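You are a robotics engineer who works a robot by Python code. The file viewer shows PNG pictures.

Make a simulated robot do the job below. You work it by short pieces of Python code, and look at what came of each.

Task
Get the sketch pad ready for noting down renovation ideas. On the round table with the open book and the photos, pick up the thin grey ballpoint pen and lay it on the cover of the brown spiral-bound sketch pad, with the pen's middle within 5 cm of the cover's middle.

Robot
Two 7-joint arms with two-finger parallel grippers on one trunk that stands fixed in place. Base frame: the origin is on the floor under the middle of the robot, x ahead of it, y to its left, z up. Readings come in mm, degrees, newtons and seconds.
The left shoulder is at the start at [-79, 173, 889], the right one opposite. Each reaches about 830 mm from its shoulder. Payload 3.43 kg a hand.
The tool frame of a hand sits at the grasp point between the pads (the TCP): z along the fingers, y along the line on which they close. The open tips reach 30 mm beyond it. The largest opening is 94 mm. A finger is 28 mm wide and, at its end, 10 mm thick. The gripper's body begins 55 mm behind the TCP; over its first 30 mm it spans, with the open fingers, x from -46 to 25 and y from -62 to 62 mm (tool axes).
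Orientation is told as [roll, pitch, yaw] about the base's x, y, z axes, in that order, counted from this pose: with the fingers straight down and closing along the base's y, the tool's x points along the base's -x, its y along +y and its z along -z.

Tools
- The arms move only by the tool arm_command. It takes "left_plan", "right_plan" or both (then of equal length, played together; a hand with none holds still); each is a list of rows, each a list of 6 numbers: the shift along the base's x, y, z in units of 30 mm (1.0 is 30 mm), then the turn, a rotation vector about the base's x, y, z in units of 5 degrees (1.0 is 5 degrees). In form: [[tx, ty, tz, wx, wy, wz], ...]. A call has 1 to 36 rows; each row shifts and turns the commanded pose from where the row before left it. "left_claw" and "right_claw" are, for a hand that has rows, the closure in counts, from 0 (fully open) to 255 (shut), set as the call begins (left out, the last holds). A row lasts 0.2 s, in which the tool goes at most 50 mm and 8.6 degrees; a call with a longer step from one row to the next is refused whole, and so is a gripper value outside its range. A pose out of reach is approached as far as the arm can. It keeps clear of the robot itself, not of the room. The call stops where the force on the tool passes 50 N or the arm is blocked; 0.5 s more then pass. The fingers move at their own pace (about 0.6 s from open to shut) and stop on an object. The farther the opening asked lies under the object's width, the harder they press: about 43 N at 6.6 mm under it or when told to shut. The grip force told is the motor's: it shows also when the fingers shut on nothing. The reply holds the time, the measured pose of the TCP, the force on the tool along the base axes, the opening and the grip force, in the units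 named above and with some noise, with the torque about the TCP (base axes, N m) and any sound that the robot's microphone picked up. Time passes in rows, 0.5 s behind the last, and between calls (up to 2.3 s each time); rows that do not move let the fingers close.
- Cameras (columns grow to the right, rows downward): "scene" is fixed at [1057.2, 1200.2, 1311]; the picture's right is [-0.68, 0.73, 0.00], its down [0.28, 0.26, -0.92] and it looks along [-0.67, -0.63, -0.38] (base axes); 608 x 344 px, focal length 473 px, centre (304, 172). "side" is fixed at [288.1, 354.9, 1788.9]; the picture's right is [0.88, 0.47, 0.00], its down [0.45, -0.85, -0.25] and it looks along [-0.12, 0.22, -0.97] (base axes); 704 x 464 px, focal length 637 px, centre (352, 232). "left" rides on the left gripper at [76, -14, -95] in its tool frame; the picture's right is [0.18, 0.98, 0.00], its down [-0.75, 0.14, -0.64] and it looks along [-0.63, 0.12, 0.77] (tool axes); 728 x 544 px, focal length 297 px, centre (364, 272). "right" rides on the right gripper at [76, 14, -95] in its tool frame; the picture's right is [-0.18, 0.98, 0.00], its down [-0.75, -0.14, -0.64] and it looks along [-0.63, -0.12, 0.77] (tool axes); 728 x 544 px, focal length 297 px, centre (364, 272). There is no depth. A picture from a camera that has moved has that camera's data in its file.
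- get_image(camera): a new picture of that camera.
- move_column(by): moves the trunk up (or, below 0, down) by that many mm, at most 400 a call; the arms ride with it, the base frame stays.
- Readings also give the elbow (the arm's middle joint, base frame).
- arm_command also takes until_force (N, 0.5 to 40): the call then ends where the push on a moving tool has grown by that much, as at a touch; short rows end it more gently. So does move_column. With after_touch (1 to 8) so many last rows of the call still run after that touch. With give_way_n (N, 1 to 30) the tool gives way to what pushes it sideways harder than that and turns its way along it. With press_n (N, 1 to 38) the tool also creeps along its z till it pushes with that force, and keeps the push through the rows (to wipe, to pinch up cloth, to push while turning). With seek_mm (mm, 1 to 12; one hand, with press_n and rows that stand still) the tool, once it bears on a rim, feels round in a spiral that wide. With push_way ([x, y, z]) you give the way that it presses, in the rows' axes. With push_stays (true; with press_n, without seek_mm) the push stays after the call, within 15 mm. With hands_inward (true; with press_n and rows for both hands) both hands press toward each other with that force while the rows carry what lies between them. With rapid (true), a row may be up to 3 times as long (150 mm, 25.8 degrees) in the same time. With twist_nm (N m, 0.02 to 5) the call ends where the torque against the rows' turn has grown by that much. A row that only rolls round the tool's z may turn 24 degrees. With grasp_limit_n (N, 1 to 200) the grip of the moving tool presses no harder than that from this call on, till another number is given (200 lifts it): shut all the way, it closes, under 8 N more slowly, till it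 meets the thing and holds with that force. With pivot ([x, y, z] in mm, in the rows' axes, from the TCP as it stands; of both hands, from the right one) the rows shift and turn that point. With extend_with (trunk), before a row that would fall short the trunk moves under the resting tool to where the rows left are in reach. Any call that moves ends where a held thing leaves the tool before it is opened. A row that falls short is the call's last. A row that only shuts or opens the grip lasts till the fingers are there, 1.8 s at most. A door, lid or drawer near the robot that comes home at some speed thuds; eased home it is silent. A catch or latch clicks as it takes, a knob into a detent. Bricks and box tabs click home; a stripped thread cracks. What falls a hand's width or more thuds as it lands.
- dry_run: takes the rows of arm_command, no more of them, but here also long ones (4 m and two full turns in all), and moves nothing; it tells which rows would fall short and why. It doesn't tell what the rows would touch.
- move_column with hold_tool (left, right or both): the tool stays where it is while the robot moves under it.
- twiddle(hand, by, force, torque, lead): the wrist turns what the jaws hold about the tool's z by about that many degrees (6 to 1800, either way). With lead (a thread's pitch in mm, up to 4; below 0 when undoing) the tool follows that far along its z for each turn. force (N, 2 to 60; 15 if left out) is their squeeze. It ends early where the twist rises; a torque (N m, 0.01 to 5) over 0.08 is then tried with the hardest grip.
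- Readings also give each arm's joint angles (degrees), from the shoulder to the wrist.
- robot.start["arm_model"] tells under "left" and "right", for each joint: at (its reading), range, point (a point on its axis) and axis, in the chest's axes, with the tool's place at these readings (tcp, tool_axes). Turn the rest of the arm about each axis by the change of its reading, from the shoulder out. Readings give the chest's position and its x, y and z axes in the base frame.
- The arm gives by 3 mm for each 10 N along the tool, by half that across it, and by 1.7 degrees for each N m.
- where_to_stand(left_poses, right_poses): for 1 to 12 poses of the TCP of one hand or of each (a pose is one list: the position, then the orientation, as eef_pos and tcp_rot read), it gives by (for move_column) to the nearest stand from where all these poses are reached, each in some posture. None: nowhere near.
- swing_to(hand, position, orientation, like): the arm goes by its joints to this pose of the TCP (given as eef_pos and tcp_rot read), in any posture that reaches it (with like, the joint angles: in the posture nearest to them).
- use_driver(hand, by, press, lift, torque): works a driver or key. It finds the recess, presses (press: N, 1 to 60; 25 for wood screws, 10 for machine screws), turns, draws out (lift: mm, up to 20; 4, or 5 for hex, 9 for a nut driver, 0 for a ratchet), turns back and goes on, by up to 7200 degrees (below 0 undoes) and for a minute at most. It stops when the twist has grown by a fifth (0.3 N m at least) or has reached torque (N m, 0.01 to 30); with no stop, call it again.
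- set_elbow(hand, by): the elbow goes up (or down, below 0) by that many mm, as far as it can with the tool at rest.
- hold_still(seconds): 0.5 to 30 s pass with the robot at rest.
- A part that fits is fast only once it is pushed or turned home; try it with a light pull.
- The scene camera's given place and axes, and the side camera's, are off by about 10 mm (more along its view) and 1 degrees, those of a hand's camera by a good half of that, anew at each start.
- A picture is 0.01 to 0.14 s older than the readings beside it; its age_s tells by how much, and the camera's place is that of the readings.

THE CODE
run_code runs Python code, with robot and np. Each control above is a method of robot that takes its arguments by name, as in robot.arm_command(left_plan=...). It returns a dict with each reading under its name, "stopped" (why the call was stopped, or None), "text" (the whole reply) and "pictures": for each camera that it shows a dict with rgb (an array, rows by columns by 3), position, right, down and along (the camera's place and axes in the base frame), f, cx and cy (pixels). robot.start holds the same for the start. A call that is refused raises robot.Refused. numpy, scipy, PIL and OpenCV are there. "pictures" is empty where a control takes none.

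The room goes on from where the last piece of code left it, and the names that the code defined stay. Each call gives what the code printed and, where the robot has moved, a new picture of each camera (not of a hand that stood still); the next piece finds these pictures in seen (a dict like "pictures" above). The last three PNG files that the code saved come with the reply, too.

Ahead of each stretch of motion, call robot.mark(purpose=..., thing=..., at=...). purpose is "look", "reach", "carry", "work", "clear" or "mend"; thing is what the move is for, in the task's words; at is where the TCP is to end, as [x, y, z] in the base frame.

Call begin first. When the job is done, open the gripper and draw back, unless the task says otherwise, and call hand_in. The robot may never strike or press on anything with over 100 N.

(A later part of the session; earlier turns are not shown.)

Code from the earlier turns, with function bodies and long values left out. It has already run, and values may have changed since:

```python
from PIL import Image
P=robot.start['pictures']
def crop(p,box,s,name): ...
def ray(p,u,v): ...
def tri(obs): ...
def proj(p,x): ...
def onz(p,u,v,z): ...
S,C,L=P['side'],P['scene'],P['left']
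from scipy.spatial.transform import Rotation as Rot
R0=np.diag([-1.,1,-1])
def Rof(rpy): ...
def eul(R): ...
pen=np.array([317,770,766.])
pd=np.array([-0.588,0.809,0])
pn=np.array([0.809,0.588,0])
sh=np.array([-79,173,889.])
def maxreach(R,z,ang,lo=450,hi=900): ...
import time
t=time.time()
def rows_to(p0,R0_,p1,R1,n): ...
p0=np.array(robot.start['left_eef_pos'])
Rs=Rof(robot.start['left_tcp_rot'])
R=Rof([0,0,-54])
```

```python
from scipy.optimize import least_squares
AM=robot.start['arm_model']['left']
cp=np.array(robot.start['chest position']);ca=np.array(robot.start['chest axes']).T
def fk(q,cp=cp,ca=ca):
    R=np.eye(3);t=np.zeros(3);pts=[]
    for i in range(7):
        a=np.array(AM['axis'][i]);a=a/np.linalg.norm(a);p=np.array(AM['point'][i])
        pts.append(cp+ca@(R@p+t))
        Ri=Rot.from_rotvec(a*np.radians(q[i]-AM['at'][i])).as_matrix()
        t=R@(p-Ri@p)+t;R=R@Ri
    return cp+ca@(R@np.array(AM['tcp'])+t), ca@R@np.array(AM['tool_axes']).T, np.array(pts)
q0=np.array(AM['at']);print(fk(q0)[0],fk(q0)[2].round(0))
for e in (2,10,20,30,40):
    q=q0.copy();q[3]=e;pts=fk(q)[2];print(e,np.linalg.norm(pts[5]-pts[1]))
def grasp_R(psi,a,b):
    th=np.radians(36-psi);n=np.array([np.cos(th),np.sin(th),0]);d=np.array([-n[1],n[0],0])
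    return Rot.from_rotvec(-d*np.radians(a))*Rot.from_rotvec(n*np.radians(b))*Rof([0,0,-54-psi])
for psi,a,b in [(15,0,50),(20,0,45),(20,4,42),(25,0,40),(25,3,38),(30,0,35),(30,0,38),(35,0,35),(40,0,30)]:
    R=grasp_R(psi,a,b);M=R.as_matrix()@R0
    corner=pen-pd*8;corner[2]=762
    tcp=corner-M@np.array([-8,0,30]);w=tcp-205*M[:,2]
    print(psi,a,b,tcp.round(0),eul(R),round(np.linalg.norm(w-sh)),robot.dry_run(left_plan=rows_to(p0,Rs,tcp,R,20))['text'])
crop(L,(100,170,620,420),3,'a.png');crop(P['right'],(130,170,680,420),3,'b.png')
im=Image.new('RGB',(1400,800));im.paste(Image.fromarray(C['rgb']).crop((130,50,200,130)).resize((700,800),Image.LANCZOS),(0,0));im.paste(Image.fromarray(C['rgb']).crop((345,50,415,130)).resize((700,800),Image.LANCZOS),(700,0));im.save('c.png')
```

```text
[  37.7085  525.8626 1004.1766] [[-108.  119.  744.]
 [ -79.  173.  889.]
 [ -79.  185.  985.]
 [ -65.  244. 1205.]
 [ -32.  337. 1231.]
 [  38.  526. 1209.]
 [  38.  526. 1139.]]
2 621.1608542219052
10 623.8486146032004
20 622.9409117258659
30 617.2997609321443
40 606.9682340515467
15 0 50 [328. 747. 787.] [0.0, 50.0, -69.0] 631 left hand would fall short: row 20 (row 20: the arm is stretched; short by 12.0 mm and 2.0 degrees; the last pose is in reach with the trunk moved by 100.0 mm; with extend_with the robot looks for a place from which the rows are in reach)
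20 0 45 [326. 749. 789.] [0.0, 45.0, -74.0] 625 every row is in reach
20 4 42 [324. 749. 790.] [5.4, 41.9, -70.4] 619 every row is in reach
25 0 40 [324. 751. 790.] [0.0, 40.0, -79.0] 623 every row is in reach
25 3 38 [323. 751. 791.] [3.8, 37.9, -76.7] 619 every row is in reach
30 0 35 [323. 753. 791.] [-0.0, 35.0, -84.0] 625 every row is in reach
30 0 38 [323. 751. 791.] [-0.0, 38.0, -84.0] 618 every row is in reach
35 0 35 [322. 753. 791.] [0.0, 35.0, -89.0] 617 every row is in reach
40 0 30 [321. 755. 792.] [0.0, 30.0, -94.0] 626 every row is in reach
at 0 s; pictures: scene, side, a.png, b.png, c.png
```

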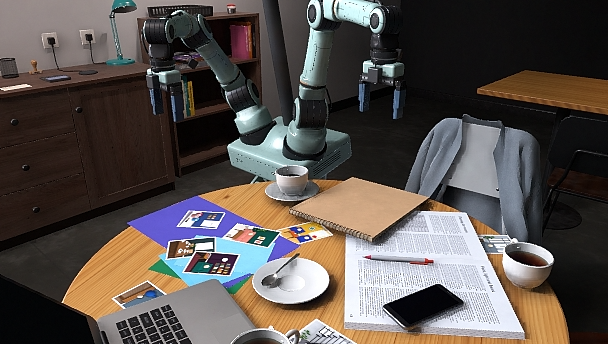

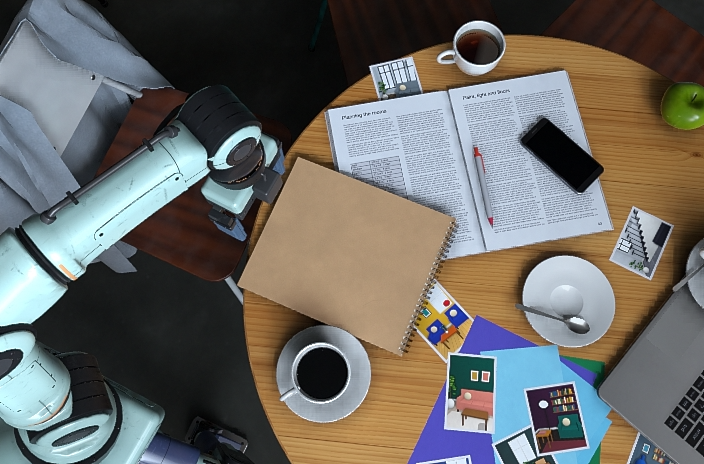

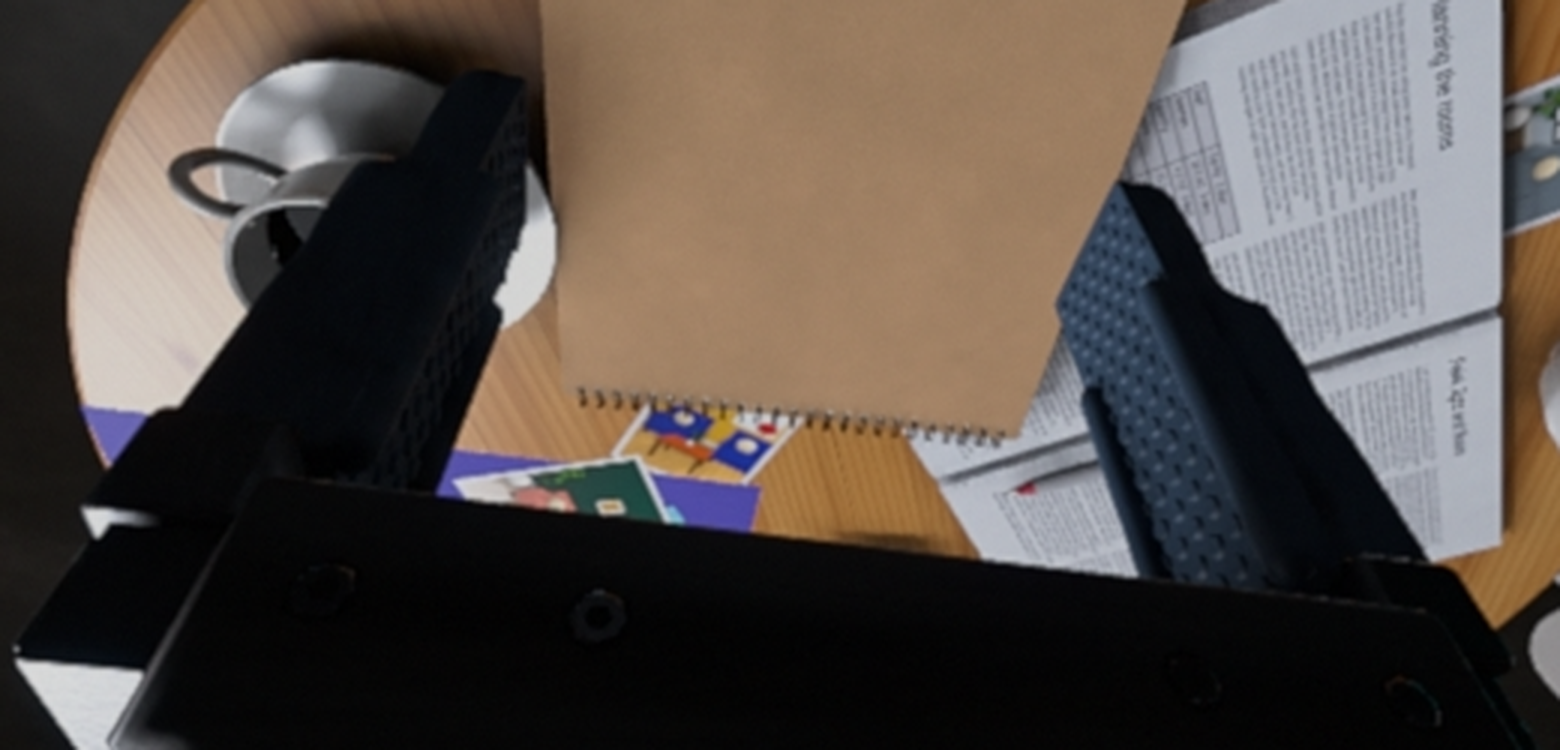

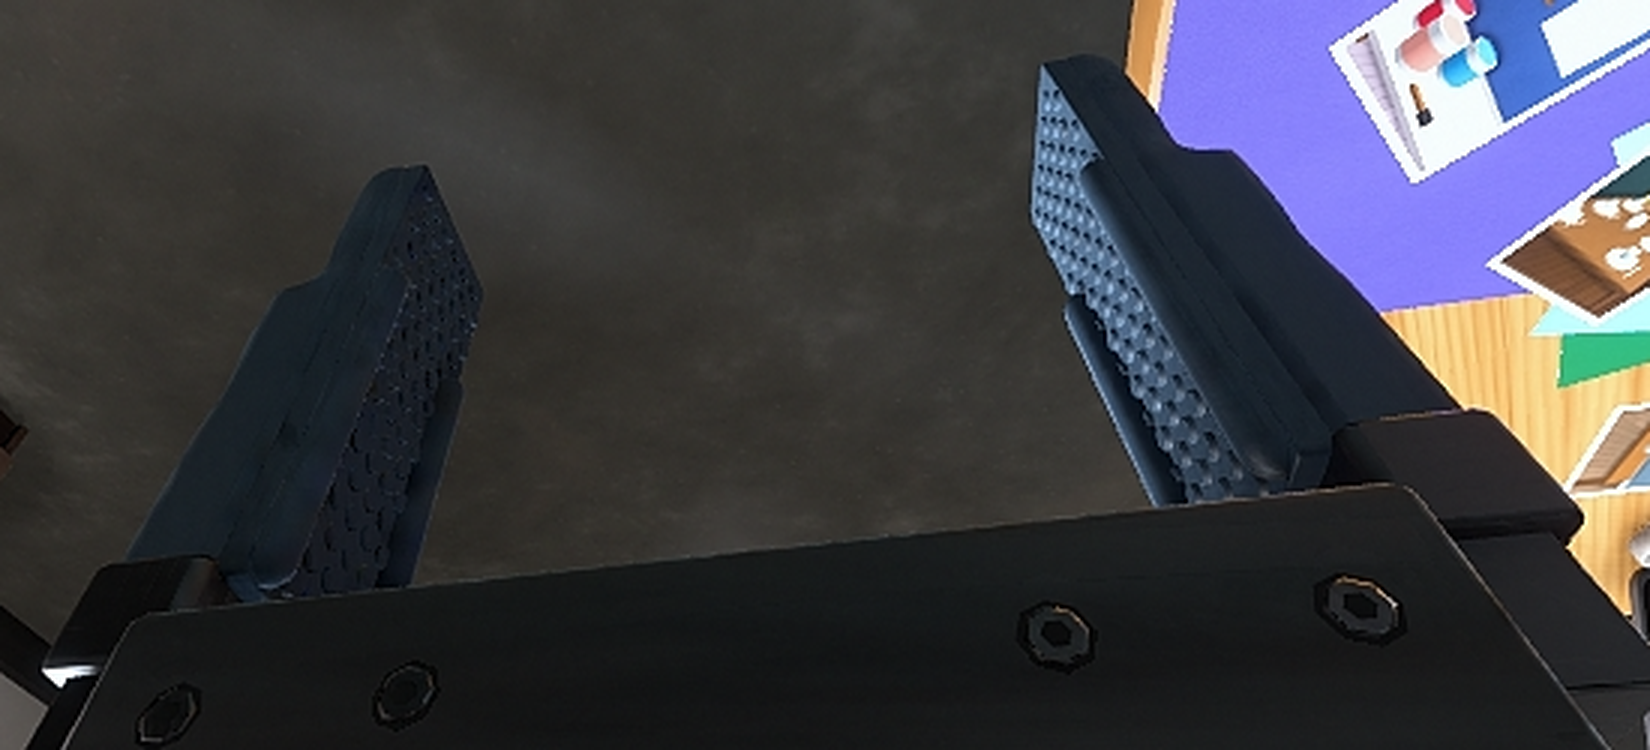

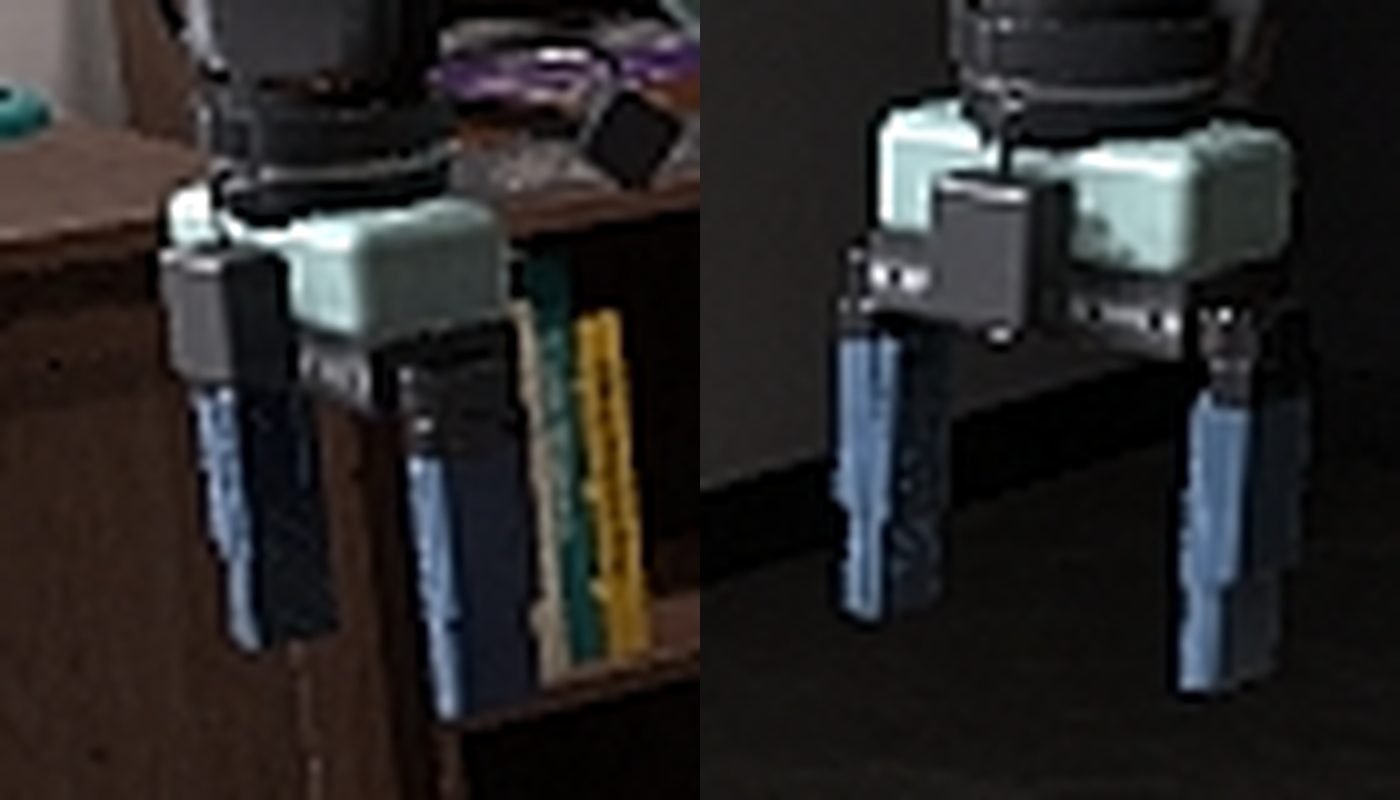

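```python
Rr=P['right']
def toolpose(r,h='left'): return np.array(r[h+'_eef_pos'],float),Rof(r[h+'_tcp_rot']).as_matrix()@R0
s2=lambda u,v:(u/2,v/2); c3=lambda u,v:(u/3,150+v/3); l3=lambda u,v:(240+u/3,60+v/3)
views={'S':(S,'S'),'C':(C,'C'),'L0':(L,'L'),'R0':(Rr,'R')}
obs={
'A':{'S':s2(595,314),'C':c3(1289,141),'L0':l3(824,176)},
'B':{'S':s2(911,435),'C':c3(1117,263),'L0':l3(598,768)},
'C':{'S':s2(803,711),'C':c3(867,180),'L0':l3(143,722)},
'D':{'S':s2(476,572),'C':c3(1057,81),'L0':l3(108,79)},
'bTL':{'S':s2(657,219),'C':c3(1397,187),'L0':l3(1081,238)},
'bTR':{'S':s2(1128,141),'C':c3(1573,546),'L0':l3(1082,874)},
'bBR':{'S':s2(1220,459),'C':c3(1033,516)},
'gT':{'S':s2(896,180),'L0':l3(1081,642)},
'gB':{'S':s2(971,501),'L0':l3(523,810)},
'w1':{'S':s2(738,132),'L0':l3(1283,346)},
'w2':{'S':s2(825,113),'L0':l3(1273,497)},
'pu':{'S':s2(954,630),'C':c3(902,288),'L0':l3(340,818)},
'pu2':{'C':c3(381,219),'R0':(528,130)},
'ph1':{'C':c3(677,186),'S':s2(941,910),'R0':(699,175)},
'ph2':{'C':c3(530,232),'R0':(573,186)},
'ph3':{'C':c3(651,238),'R0':(602,231)},
'ph4':{'C':c3(564,180),'R0':(680,114)},
'tip':{'S':(440+421/8,120+868/8),'C':(330+260/8,220+294/8),'L0':l3(588,823)},
'btn':{'S':(440+286/8,120+217/8),'C':(330+830/8,220+332/8)},
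}
tl,Ml=toolpose(robot.start);tr,Mr=toolpose(robot.start,'right')
known=[('L0',tl+Ml@[13,-47,30],(275.7,196)),('L0',tl+Ml@[-13,-47,30],(275,244)),('L0',tl+Ml@[13,47,30],(472.7,230.7)),('L0',tl+Ml@[-13,47,30],(452,271.7)),
('R0',tr+Mr@[13,-47,30],(130+427/3,170+166/3)),('R0',tr+Mr@[-13,-47,30],(130+483/3,170+290/3)),('R0',tr+Mr@[13,47,30],(130+1042/3,170+64/3)),('R0',tr+Mr@[-13,47,30],(130+1031/3,170+215/3)),
('C',tr+Mr@[-13,-51,30],(130+24.5,50+65)),('C',tr+Mr@[-13,51,30],(130+45,50+72)),('C',tl+Ml@[-13,-51,30],(345+16.2,50+62)),('C',tl+Ml@[-13,51,30],(345+49.7,50+69.2))]
for v,x,uv in known: print(v,proj(views[v][0],x).round(1),np.round(uv,1))
def adj(p,d):
    B=np.array([p['right'],p['down'],p['along']]).T
    B2=B@Rot.from_rotvec(np.radians(d[3:6])).as_matrix()
    q=dict(p);q.update(position=p['position']+B@d[:3],right=B2[:,0],down=B2[:,1],along=B2[:,2]);return q
def BA(flat=(('w1','w2','pu','pu2','ph1','ph2','ph3','ph4'),('bTL','bTR','bBR'))):
    cams=['S','C','L','R'];names=list(obs)
    x0=np.concatenate([np.zeros(24)]+[tri([(views[v][0],*uv) for v,uv in obs[n].items()])[0] for n in names])
    sig={'S':[6,6,12,.6,.6,.6],'C':[6,6,12,.6,.6,.6],'L':[3,3,4,.4,.4,.4],'R':[3,3,4,.4,.4,.4]}
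    def un(x):
        D={c:x[6*i:6*i+6] for i,c in enumerate(cams)}
        return D,{v:adj(p,D[c]) for v,(p,c) in views.items()},{n:x[24+3*i:27+3*i] for i,n in enumerate(names)}
    def f(x):
        D,V,X=un(x);r=[]
        for c in cams:r+=list(D[c]/sig[c])
        for n in names:
            for v,uv in obs[n].items(): r+=list((proj(V[v],X[n])-uv)/.7)
        for v,xx,uv in known: r+=list((proj(V[v],xx)-uv)/(1 if views[v][1] in 'SC' else 2))
        for g in flat:
            z=np.array([X[n][2] for n in g]);r+=list((z-z.mean())/1.)
        return np.array(r)
    s=least_squares(f,x0,loss='soft_l1');D,V,X=un(s.x)
    for c in cams: print(c,D[c].round(2))
    for n in names: print(n,X[n].round(1),{v:(proj(V[v],X[n])-uv).round(1).tolist() for v,uv in obs[n].items()})
    print([(v,(proj(V[v],xx)-uv).round(1).tolist()) for v,xx,uv in known])
    return D,V,X
D,V,X=BA()
```

```text
L0 [266.3 188. ] [275.7 196. ]
L0 [267.5 236.3] [275 244]
L0 [465.2 222.2] [472.7 230.7]
L0 [445.8 263.6] [452.  271.7]
R0 [262.7 225.2] [272.3 225.3]
R0 [282.  266.6] [291.  266.7]
R0 [462.5 191.5] [477.3 191.3]
R0 [461.2 239.7] [473.7 241.7]
C [156.8 114.9] [154.5 115. ]
C [176.5 121.6] [175 122]
C [362.8 112.3] [361.2 112. ]
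C [395.3 119.6] [394.7 119.2]
S [-7.98 -3.71 -0.23  0.25 -0.2   0.71]
C [-1.79 -1.14  4.23 -0.1   0.21  0.52]
L [-3.21 -2.84 -1.03  0.32 -0.17 -0.12]
R [-5.14 -1.08  2.61 -0.25 -0.01 -0.54]
A [  3.3 670.5 765.3] {'S': [0.4, 0.1], 'C': [-0.7, -0.1], 'L0': [0.2, -0.2]}
B [290.2 691.7 775.7] {'S': [0.1, 0.8], 'C': [0.7, -0.1], 'L0': [0.2, 0.0]}
C [309.4 450.6 767.9] {'S': [-0.3, 0.1], 'C': [-0.3, 0.1], 'L0': [0.3, 0.2]}
D [ 21.4 429.9 757.8] {'S': [-0.2, -0.6], 'C': [-0.2, 0.6], 'L0': [-0.2, 0.1]}
bTL [  6.2 776.4 756.3] {'S': [-0.0, 0.4], 'C': [0.4, 0.4], 'L0': [0.0, -0.1]}
bTR [ 346.7 1038.8  755.9] {'S': [0.2, -0.1], 'C': [-0.1, -0.1], 'L0': [0.0, -0.2]}
bBR [528.8 799.8 755.5] {'S': [0.2, -0.2], 'C': [-0.1, -0.3]}
gT [177.4 909.4 754. ] {'S': [-0.0, -0.0], 'L0': [-0.0, 0.0]}
gB [358.4 672.6 752. ] {'S': [0.1, -0.5], 'L0': [-0.5, -0.1]}
w1 [ 28.9 890.6 747.5] {'S': [0.1, 0.1], 'L0': [0.0, -0.0]}
w2 [ 90.1 944.1 747.3] {'S': [-0.3, 0.0], 'L0': [0.1, 0.2]}
pu [391.1 567.6 748. ] {'S': [-0.1, 0.1], 'C': [-0.0, 0.4], 'L0': [0.1, -0.2]}
pu2 [394.7 179.8 746.8] {'C': [69.9, -25.7], 'R0': [-0.0, 0.3]}
ph1 [472.1 365.8 748.2] {'C': [-9.6, 17.7], 'S': [0.0, 0.1], 'R0': [0.1, -0.5]}
ph2 [464.  238.8 746.4] {'C': [11.5, -14.6], 'R0': [-0.0, 0.4]}
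ph3 [530.9 289.  746.8] {'C': [-40.1, -0.7], 'R0': [0.3, -0.2]}
ph4 [403.8 316.  749.2] {'C': [37.4, 3.0], 'R0': [-0.2, 0.0]}
tip [351.9 709.1 762.3] {'S': [-0.3, -0.5], 'C': [0.0, 0.4], 'L0': [-0.6, 0.4]}
btn [267.2 828.1 762.8] {'S': [0.0, 0.1], 'C': [0.1, -0.0]}
[('L0', [-0.2, 0.6]), ('L0', [0.6, -0.3]), ('L0', [-0.6, -0.4]), ('L0', [0.2, -0.9]), ('R0', [-0.2, -0.9]), ('R0', [-0.5, -0.1]), ('R0', [-0.1, 0.7]), ('R0', [0.1, -0.6]), ('C', [-0.0, 0.5]), ('C', [-0.7, 0.1]), ('C', [0.1, -0.8]), ('C', [-0.7, -1.0])]
at 0 s; pictures: none, as the robot has not moved
```

```python
obs['pu2']['C']=c3(596,137);obs['ph1']['C']=c3(651,238);obs['ph2']['C']=c3(564,180);obs['ph3']['C']=c3(530,232);obs['ph4']['C']=c3(677,186)
D,V,X=BA()
pen=(X['tip']+X['btn'])/2;pd=X['btn']-X['tip'];plen=np.linalg.norm(pd);pd[2]=0;pd/=np.linalg.norm(pd)
print(pen,plen,np.degrees(np.arctan2(pd[1],pd[0])))
for psi,a,b in [(10,8,42),(15,0,50),(15,5,45),(20,0,45),(20,4,42),(25,0,40),(25,0,45),(25,3,38),(30,0,35),(30,0,38),(35,0,35),(40,0,30)]:
    R=grasp_R(psi,a,b);M=R.as_matrix()@R0
    corner=pen-pd*8;corner[2]=pen[2]-4.5
    tcp=corner-M@np.array([-13,0,30]);w=tcp-205*M[:,2]
    print(psi,a,b,tcp.round(0),eul(R),round(np.linalg.norm(w-sh)),round(np.linalg.norm((w-sh)[:2])),robot.dry_run(left_plan=rows_to(p0,Rs,tcp,R,20))['text'])
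```

```text
S [-7.89 -3.79 -0.65  0.28 -0.17  0.49]
C [ 0.77 -3.32  3.44 -0.22  0.08  0.31]
L [-3.64 -3.17 -1.18  0.16 -0.01 -0.17]
R [-5.52 -0.35  1.99  0.06  0.06 -0.19]
A [  3.4 670.5 766.3] {'S': [0.4, 0.0], 'C': [-0.6, -0.1], 'L0': [0.1, -0.2]}
B [290.2 692.7 776.8] {'S': [0.1, 0.8], 'C': [0.8, -0.1], 'L0': [0.1, 0.0]}
C [310.3 451.7 768.3] {'S': [-0.3, 0.1], 'C': [-0.3, 0.0], 'L0': [0.3, 0.1]}
D [ 22.2 430.2 757.6] {'S': [-0.2, -0.6], 'C': [-0.1, 0.7], 'L0': [-0.3, 0.2]}
bTL [  6.  776.1 757.9] {'S': [-0.1, 0.4], 'C': [0.3, 0.3], 'L0': [0.0, 0.0]}
bTR [ 345.5 1039.8  757.8] {'S': [0.3, -0.1], 'C': [-0.2, 0.0], 'L0': [0.1, -0.5]}
bBR [528.4 801.6 757. ] {'S': [0.2, -0.1], 'C': [-0.1, -0.4]}
gT [176.7 909.7 755.8] {'S': [-0.0, -0.0], 'L0': [-0.0, 0.0]}
gB [358.4 673.8 753.4] {'S': [0.1, -0.5], 'L0': [-0.5, -0.1]}
w1 [ 28.4 890.  749.5] {'S': [0.0, 0.2], 'L0': [0.1, 0.0]}
w2 [ 89.4 943.8 749.3] {'S': [-0.3, 0.1], 'L0': [0.1, 0.3]}
pu [391.4 569.  749.6] {'S': [-0.0, 0.1], 'C': [0.0, 0.0], 'L0': [0.1, 0.0]}
pu2 [393.  180.2 749.5] {'C': [-1.0, -0.0], 'R0': [0.1, -0.1]}
ph1 [473.  367.7 749.3] {'C': [-0.9, -0.0], 'S': [-0.0, 0.0], 'R0': [0.2, -0.1]}
ph2 [461.7 237.7 750. ] {'C': [0.7, 0.5], 'R0': [-0.2, 0.1]}
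ph3 [530.2 288.5 749.2] {'C': [0.2, -0.3], 'R0': [0.0, 0.2]}
ph4 [404.  318.  750.1] {'C': [0.2, 0.5], 'R0': [-0.1, -0.0]}
tip [351.9 710.3 763.6] {'S': [-0.2, -0.5], 'C': [0.1, 0.3], 'L0': [-0.6, 0.3]}
btn [266.7 828.9 764.2] {'S': [0.0, 0.1], 'C': [0.1, -0.0]}
[('L0', [-0.1, 0.4]), ('L0', [0.6, -0.5]), ('L0', [-0.8, -0.5]), ('L0', [-0.0, -1.1]), ('R0', [0.4, -0.0]), ('R0', [0.1, 0.6]), ('R0', [-0.8, 0.5]), ('R0', [-0.2, -0.9]), ('C', [0.6, -0.2]), ('C', [-0.2, -0.5]), ('C', [0.5, -0.8]), ('C', [-0.4, -0.7])]
[309.31382265 769.59040944 763.88617578] 146.02614866372267 125.69795936679151
10 8 42 [315. 752. 790.] [10.7, 41.5, -56.9] 625 623 every row is in reach
15 0 50 [319. 749. 789.] [0.0, 50.0, -69.0] 626 626 every row is in reach
15 5 45 [316. 751. 790.] [7.1, 44.8, -64.0] 619 617 every row is in reach
20 0 45 [317. 752. 790.] [0.0, 45.0, -74.0] 621 619 every row is in reach
20 4 42 [315. 752. 790.] [5.4, 41.9, -70.4] 615 613 every row is in reach
25 0 40 [316. 754. 791.] [0.0, 40.0, -79.0] 619 617 every row is in reach
25 0 45 [316. 751. 790.] [-0.0, 45.0, -79.0] 609 607 every row is in reach
25 3 38 [314. 755. 791.] [3.8, 37.9, -76.7] 616 613 every row is in reach
30 0 35 [315. 757. 791.] [-0.0, 35.0, -84.0] 622 619 every row is in reach
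30 0 38 [315. 755. 791.] [-0.0, 38.0, -84.0] 615 612 every row is in reach
35 0 35 [314. 757. 791.] [0.0, 35.0, -89.0] 615 611 every row is in reach
40 0 30 [314. 759. 792.] [0.0, 30.0, -94.0] 624 619 every row is in reach
at 0 s; pictures: scene, side
```

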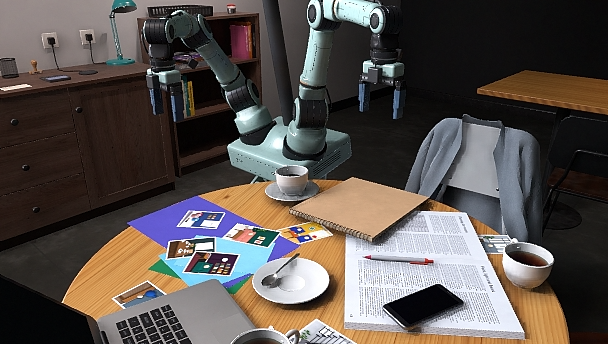

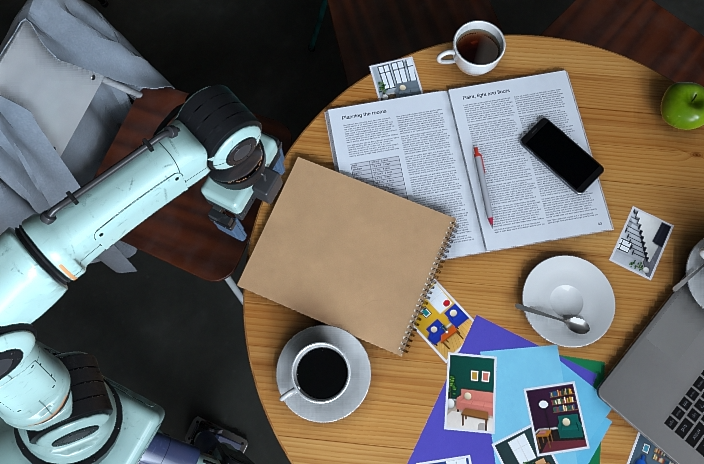

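```python
def path_rows(pts,Rs_):
    return [list((pts[i+1]-pts[i])/30)+list(np.degrees((Rs_[i+1]*Rs_[i].inv()).as_rotvec())/5) for i in range(len(pts)-1)]
def smooth(ctrl,Ra,Rb,n,rw=(0,1)):
    from math import comb
    ctrl=np.array(ctrl,float);k=len(ctrl)-1;w=(Rb*Ra.inv()).as_rotvec();pts=[];RR=[]
    for i in range(n+1):
        t=i/n;s=t*t*(3-2*t)
        pts.append(sum(comb(k,j)*s**j*(1-s)**(k-j)*ctrl[j] for j in range(k+1)))
        u=np.clip((t-rw[0])/(rw[1]-rw[0]),0,1);u=u*u*(3-2*u)
        RR.append(Rot.from_rotvec(w*u)*Ra)
    return path_rows(pts,RR),pts
Rg=grasp_R(23,3,41);Mg=Rg.as_matrix()@R0
corner=pen-pd*6;corner[2]=759
g=corner-Mg@np.array([-13,0,30])
pre=g-Mg[:,2]*30+[0,0,15]
print(g,pre,eul(Rg),np.linalg.norm(g-205*Mg[:,2]-sh),np.linalg.norm(pre-205*Mg[:,2]-sh))
print('cup',tri([(V['S'],322,373),(V['C'],291.7,170.5)]))
rows,pts=smooth([p0,pre-Mg[:,2]*70+[-40,0,30],pre],Rs,Rg,17)
d=robot.dry_run(left_plan=rows+rows_to(pre,Rg,g,Rg,4))['text'];print(d)
if d.startswith('every'):
    robot.mark(purpose='reach',thing='thin grey ballpoint pen',at=g.round(1).tolist())
    r1=robot.arm_command(left_plan=rows,left_claw=136);print(r1['text'])
```

```text
[313.44578205 754.73325277 790.12733731] [316.71863401 735.28936789 827.73759562] [4.0, 40.9, -74.4] 613.7130133662281 606.5404733483648
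cup (array([215.4, 369.8, 823. ]), [0.6, 0.6])
every row is in reach
t: 3.8
left_eef_pos: [316.5, 735.1, 827.4]
left_tcp_rot: [4.0, 40.6, -74.4]
left_contact_force: [0.0, -0.5, -0.4]
left_ft_torque: [0.01, 0.0, 0.03]
left_grip_width: 43.5
left_finger_force: 0.1
left_joint angles: [37.5, 40.0, -9.9, 40.4, -38.3, 57.5, -106.5]
left_elbow: [131.0, 391.7, 1008.3]
right_eef_pos: [363.7, 28.8, 967.8]
right_tcp_rot: [0.1, 0.0, 0.0]
right_contact_force: [0.3, 0.4, 0.2]
right_ft_torque: [0.03, -0.01, -0.03]
right_grip_width: 93.8
right_finger_force: 0.1
right_joint angles: [-38.0, 30.0, 3.0, 64.7, -23.9, 89.8, 39.6]
right_elbow: [122.5, -148.7, 1141.3]
left joints allow a turn about the tool's z of: [70.0, -300.0]
trunk travel left (down, up): [-164.0, 171.0]
chest position: [-108.7, -0.4, 895.0]
chest axes: [[0.9809, 0.0, -0.1945], [0.0, 1.0, 0.0], [0.1945, 0.0, 0.9809]]
at 4 s; pictures: scene, left, side
```

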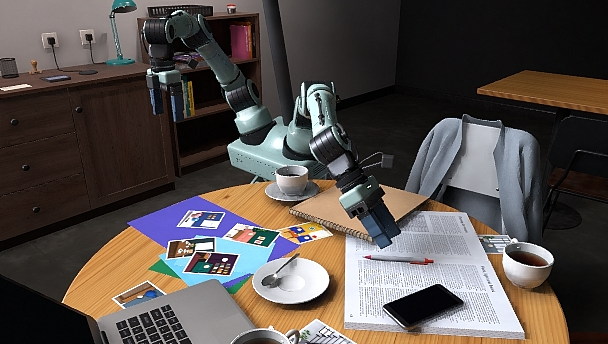

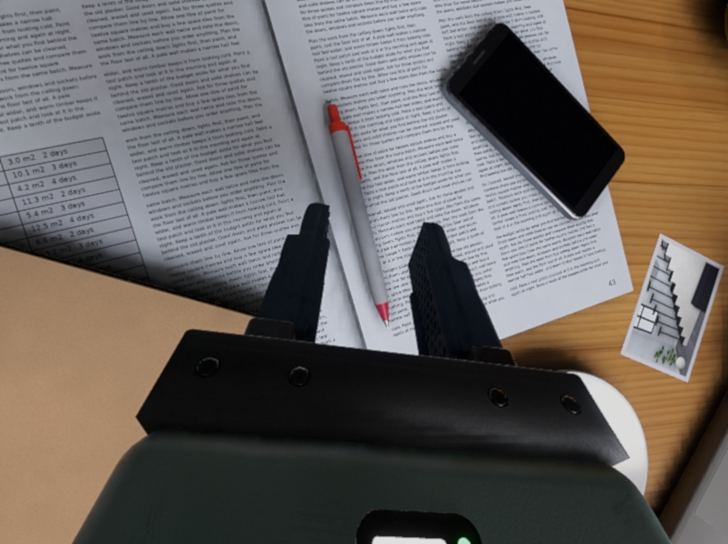

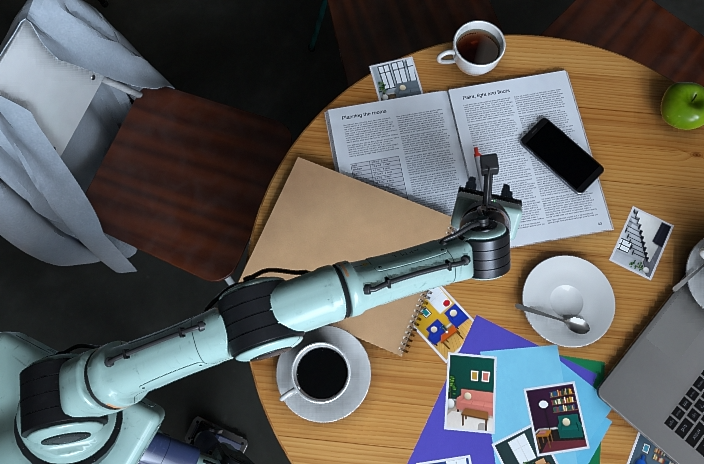

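```python
L1=seen['left'];C1=seen['scene'];S1=seen['side']
V1=adj(L1,D['L'])
for n in ('tip','btn','bBR'): print(n,proj(V1,X[n]))
t1,M1=toolpose(r1)
for x in (13,-13):
    for y in (-21.8,21.8): print(x,y,proj(V1,t1+M1@[x,y,30]),proj(V['C'],t1+M1@[x,y*1.4,30]))
crop(L1,(280,80,480,360),4,'a.png');crop(C1,(330,170,450,280),8,'b.png')
```

```text
tip [387.71278306 329.99882544]
btn [330.9473868  103.95457968]
bBR [631.91354063 292.7851521 ]
13 -21.8 [328.32609792 204.81526446] [401.81253166 232.1500824 ]
13 21.8 [419.57615591 220.42700317] [391.7417017  244.16128464]
-13 -21.8 [322.72271416 250.24111777] [392.16455984 236.96905776]
-13 21.8 [404.71849409 262.75550632] [381.74759639 249.04424899]
at 4 s; pictures: a.png, b.png
```

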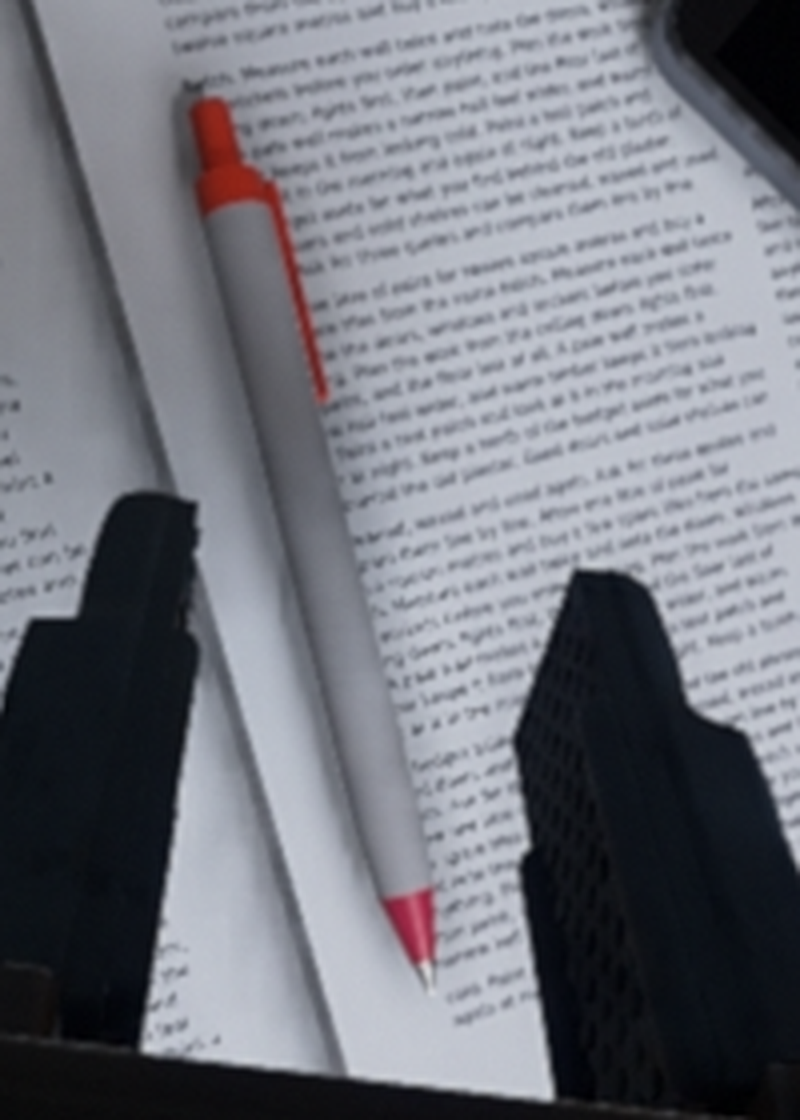

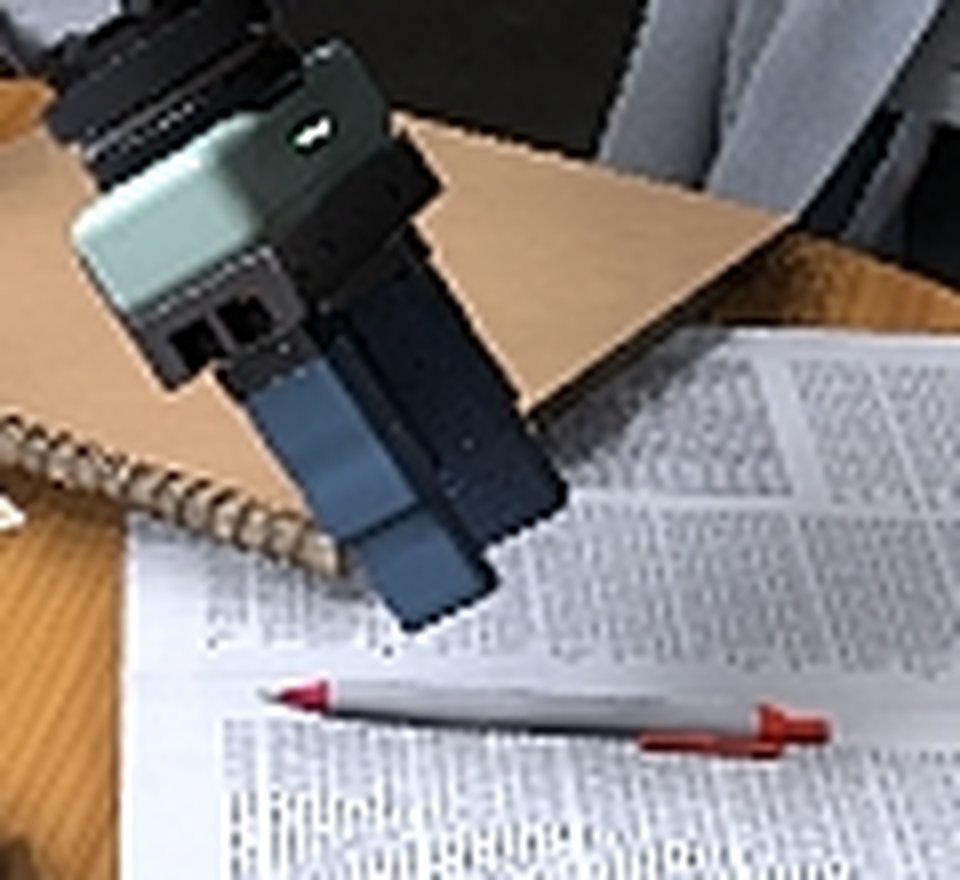

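```python
a=g+[0,0,4]
rows=rows_to(pre,Rg,a,Rg,8)+[[0,0,-1/30,0,0,0]]*8+[[0,0,0.6/30,0,0,0]]
robot.mark(purpose='reach',thing='thin grey ballpoint pen',at=g.round(1).tolist())
r2=robot.arm_command(left_plan=rows,until_force=2.5,after_touch=1);print(r2['text'])
t2,M2=toolpose(r2)
for y in (-30,-22,0,22):print(y,t2+M2@[-13,y,30])
```

```text
t: 7.5
left_eef_pos: [312.6, 753.4, 792.3]
left_tcp_rot: [4.1, 40.6, -74.3]
left_contact_force: [0.6, 0.9, 1.1]
left_ft_torque: [0.01, 0.01, -0.04]
left_grip_width: 43.9
left_finger_force: 0.5
left_joint angles: [40.6, 46.3, -9.2, 34.1, -37.0, 56.2, -107.8]
left_elbow: [135.2, 401.6, 977.5]
right_eef_pos: [363.6, 28.7, 967.8]
right_tcp_rot: [0.1, 0.0, 0.0]
right_contact_force: [0.7, 0.4, 0.1]
right_ft_torque: [-0.02, 0.0, 0.01]
right_grip_width: 93.8
right_finger_force: 0.0
right_joint angles: [-38.0, 30.0, 3.0, 64.7, -23.9, 89.8, 39.6]
right_elbow: [122.5, -148.7, 1141.3]
left joints allow a turn about the tool's z of: [70.0, -290.0]
a touch in row 15; it went on from row 17
trunk travel left (down, up): [-164.0, 171.0]
chest position: [-108.8, -0.4, 895.0]
chest axes: [[0.9809, 0.0, -0.1944], [0.0, 1.0, 0.0001], [0.1944, -0.0001, 0.9809]]
-30 [282.88183469 756.47143732 759.49151142]
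-22 [290.66438424 758.27235838 759.92579908]
0 [312.06639552 763.22489127 761.12009016]
22 [333.4684068  768.17742417 762.31438123]
at 8 s; pictures: scene, left, side
```

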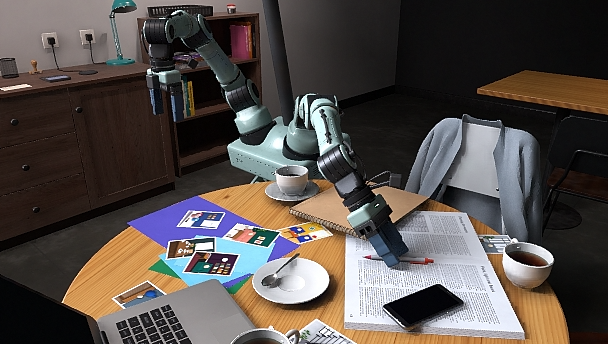

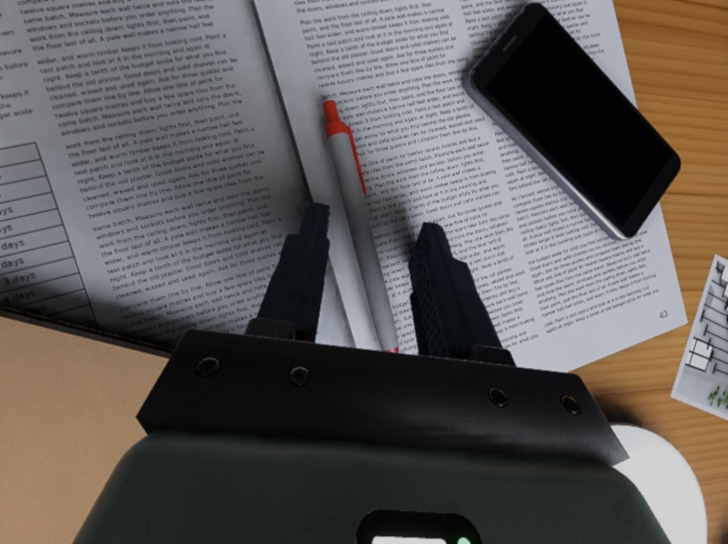

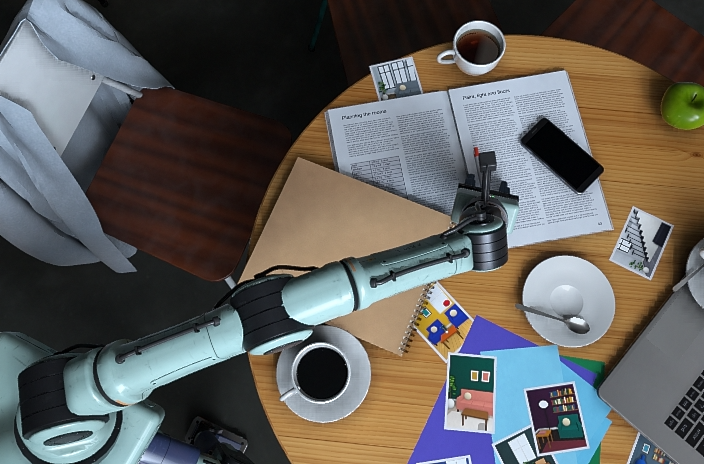

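```python
Z=[0,0,0,0,0,0]
rows=[Z]+[[0,0,-0.3/30,0,0,0]]*2+[Z]*3
r3=robot.arm_command(left_plan=rows,left_claw=255,grasp_limit_n=12);print(r3['text'])
crop(r3['pictures']['left'],(280,80,480,360),4,'a.png');crop(r3['pictures']['scene'],(330,190,450,290),8,'b.png')
```

```text
t: 11.5
left_eef_pos: [312.5, 753.5, 792.7]
left_tcp_rot: [3.8, 40.9, -74.7]
left_contact_force: [0.5, 0.1, 0.8]
left_mean force: [0.14, -0.2, 0.87]
left_ft_torque: [0.05, -0.01, 0.0]
left_grip_width: 9.7
left_finger_force: 13.8
left_joint angles: [40.5, 46.3, -9.4, 34.4, -37.2, 56.0, -107.8]
left_elbow: [135.3, 401.2, 979.0]
right_eef_pos: [363.6, 28.6, 967.8]
right_tcp_rot: [0.1, 0.0, 0.0]
right_contact_force: [-0.4, 0.0, -0.5]
right_mean force: [-0.03, -0.11, 0.2]
right_ft_torque: [0.0, 0.03, 0.0]
right_grip_width: 93.8
right_finger_force: 0.1
right_joint angles: [-38.0, 30.0, 3.0, 64.7, -23.9, 89.8, 39.6]
right_elbow: [122.5, -148.7, 1141.3]
left joints allow a turn about the tool's z of: [70.0, -290.0]
trunk travel left (down, up): [-164.0, 171.0]
chest position: [-108.8, -0.5, 895.0]
chest axes: [[0.9809, 0.0, -0.1944], [0.0, 1.0, 0.0001], [0.1944, -0.0001, 0.9809]]
Traceback (most recent call last):
  File "code12", line 5, in <module>
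    crop(r3['pictures']['left'],(280,80,480,360),4,'a.png');crop(r3['pictures']['scene'],(330,190,450,290),8,'b.png')
         ~~~~~~~~~~~~~~^^^^^^^^
KeyError: 'left'
at 12 s; pictures: scene, left, side
```

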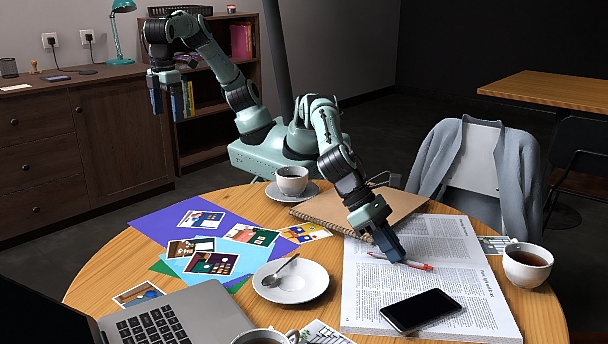

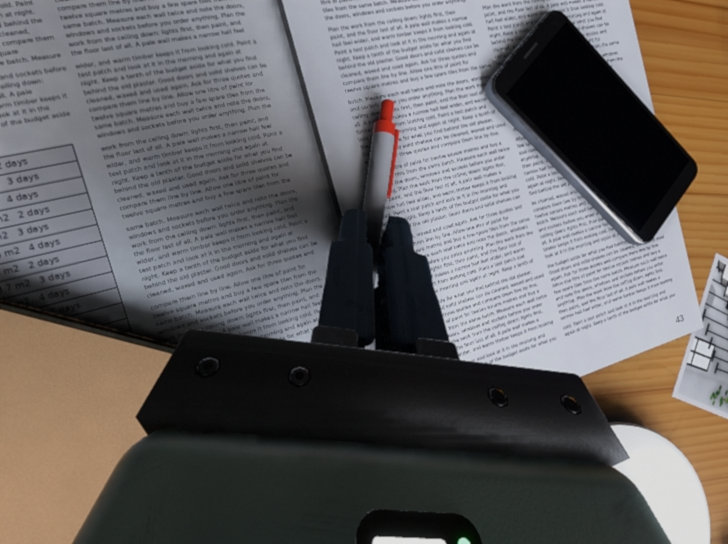

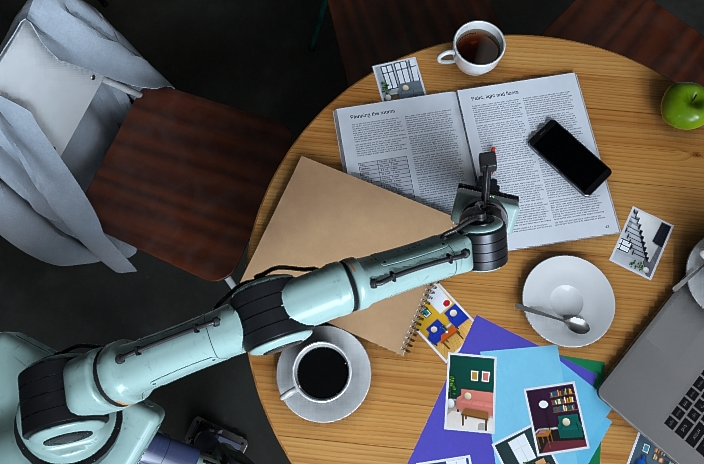

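```python
import cv2
L3,C3,S3=seen['left'],seen['scene'],seen['side']
crop(L3,(280,80,480,360),4,'a.png');crop(C3,(330,210,450,290),10,'b.png')
def track(A,B,u,v,h=12,s=25):
    a=cv2.cvtColor(A['rgb'],cv2.COLOR_RGB2GRAY);b=cv2.cvtColor(B['rgb'],cv2.COLOR_RGB2GRAY)
    T=cv2.resize(a[v-h:v+h,u-h:u+h],None,fx=4,fy=4,interpolation=cv2.INTER_CUBIC);I=cv2.resize(b[v-h-s:v+h+s,u-h-s:u+h+s],None,fx=4,fy=4,interpolation=cv2.INTER_CUBIC)
    m=cv2.matchTemplate(I,T,cv2.TM_CCOEFF_NORMED);_,mx,_,l=cv2.minMaxLoc(m)
    return u+l[0]/4-s,v+l[1]/4-s,mx
def shifts(Snew):
    for n,u,v,z in [('bTL',329,110,758),('bTR',564,71,758),('bBR',610,229,758),('phone',545,120,767),('photo',394,70,750),('padA',298,157,766),('padC',402,355,768),('cup',478,48,810),('cup2',322,385,820),('yellow',447,325,750)]:
        u2,v2,m=track(S,Snew,u,v);print(n,(onz(V['S'],u2,v2,z)-onz(V['S'],u,v,z)).round(1),round(m,2))
shifts(S3)
```

```text
bTL [12.3  8.   0. ] 0.88
bTR [16.   3.3  0. ] 0.97
bBR [ 0.1 -8.2  0. ] 0.65
phone [14.2  3.1  0. ] 0.98
photo [4.8 2.5 0. ] 0.98
padA [4.1 4.2 0. ] 0.87
padC [2.6 1.8 0. ] 0.9
cup [0. 0. 0.] 1.0
cup2 [0.5 0.7 0. ] 0.78
yellow [0. 0. 0.] 1.0
at 12 s; pictures: a.png, b.png
```

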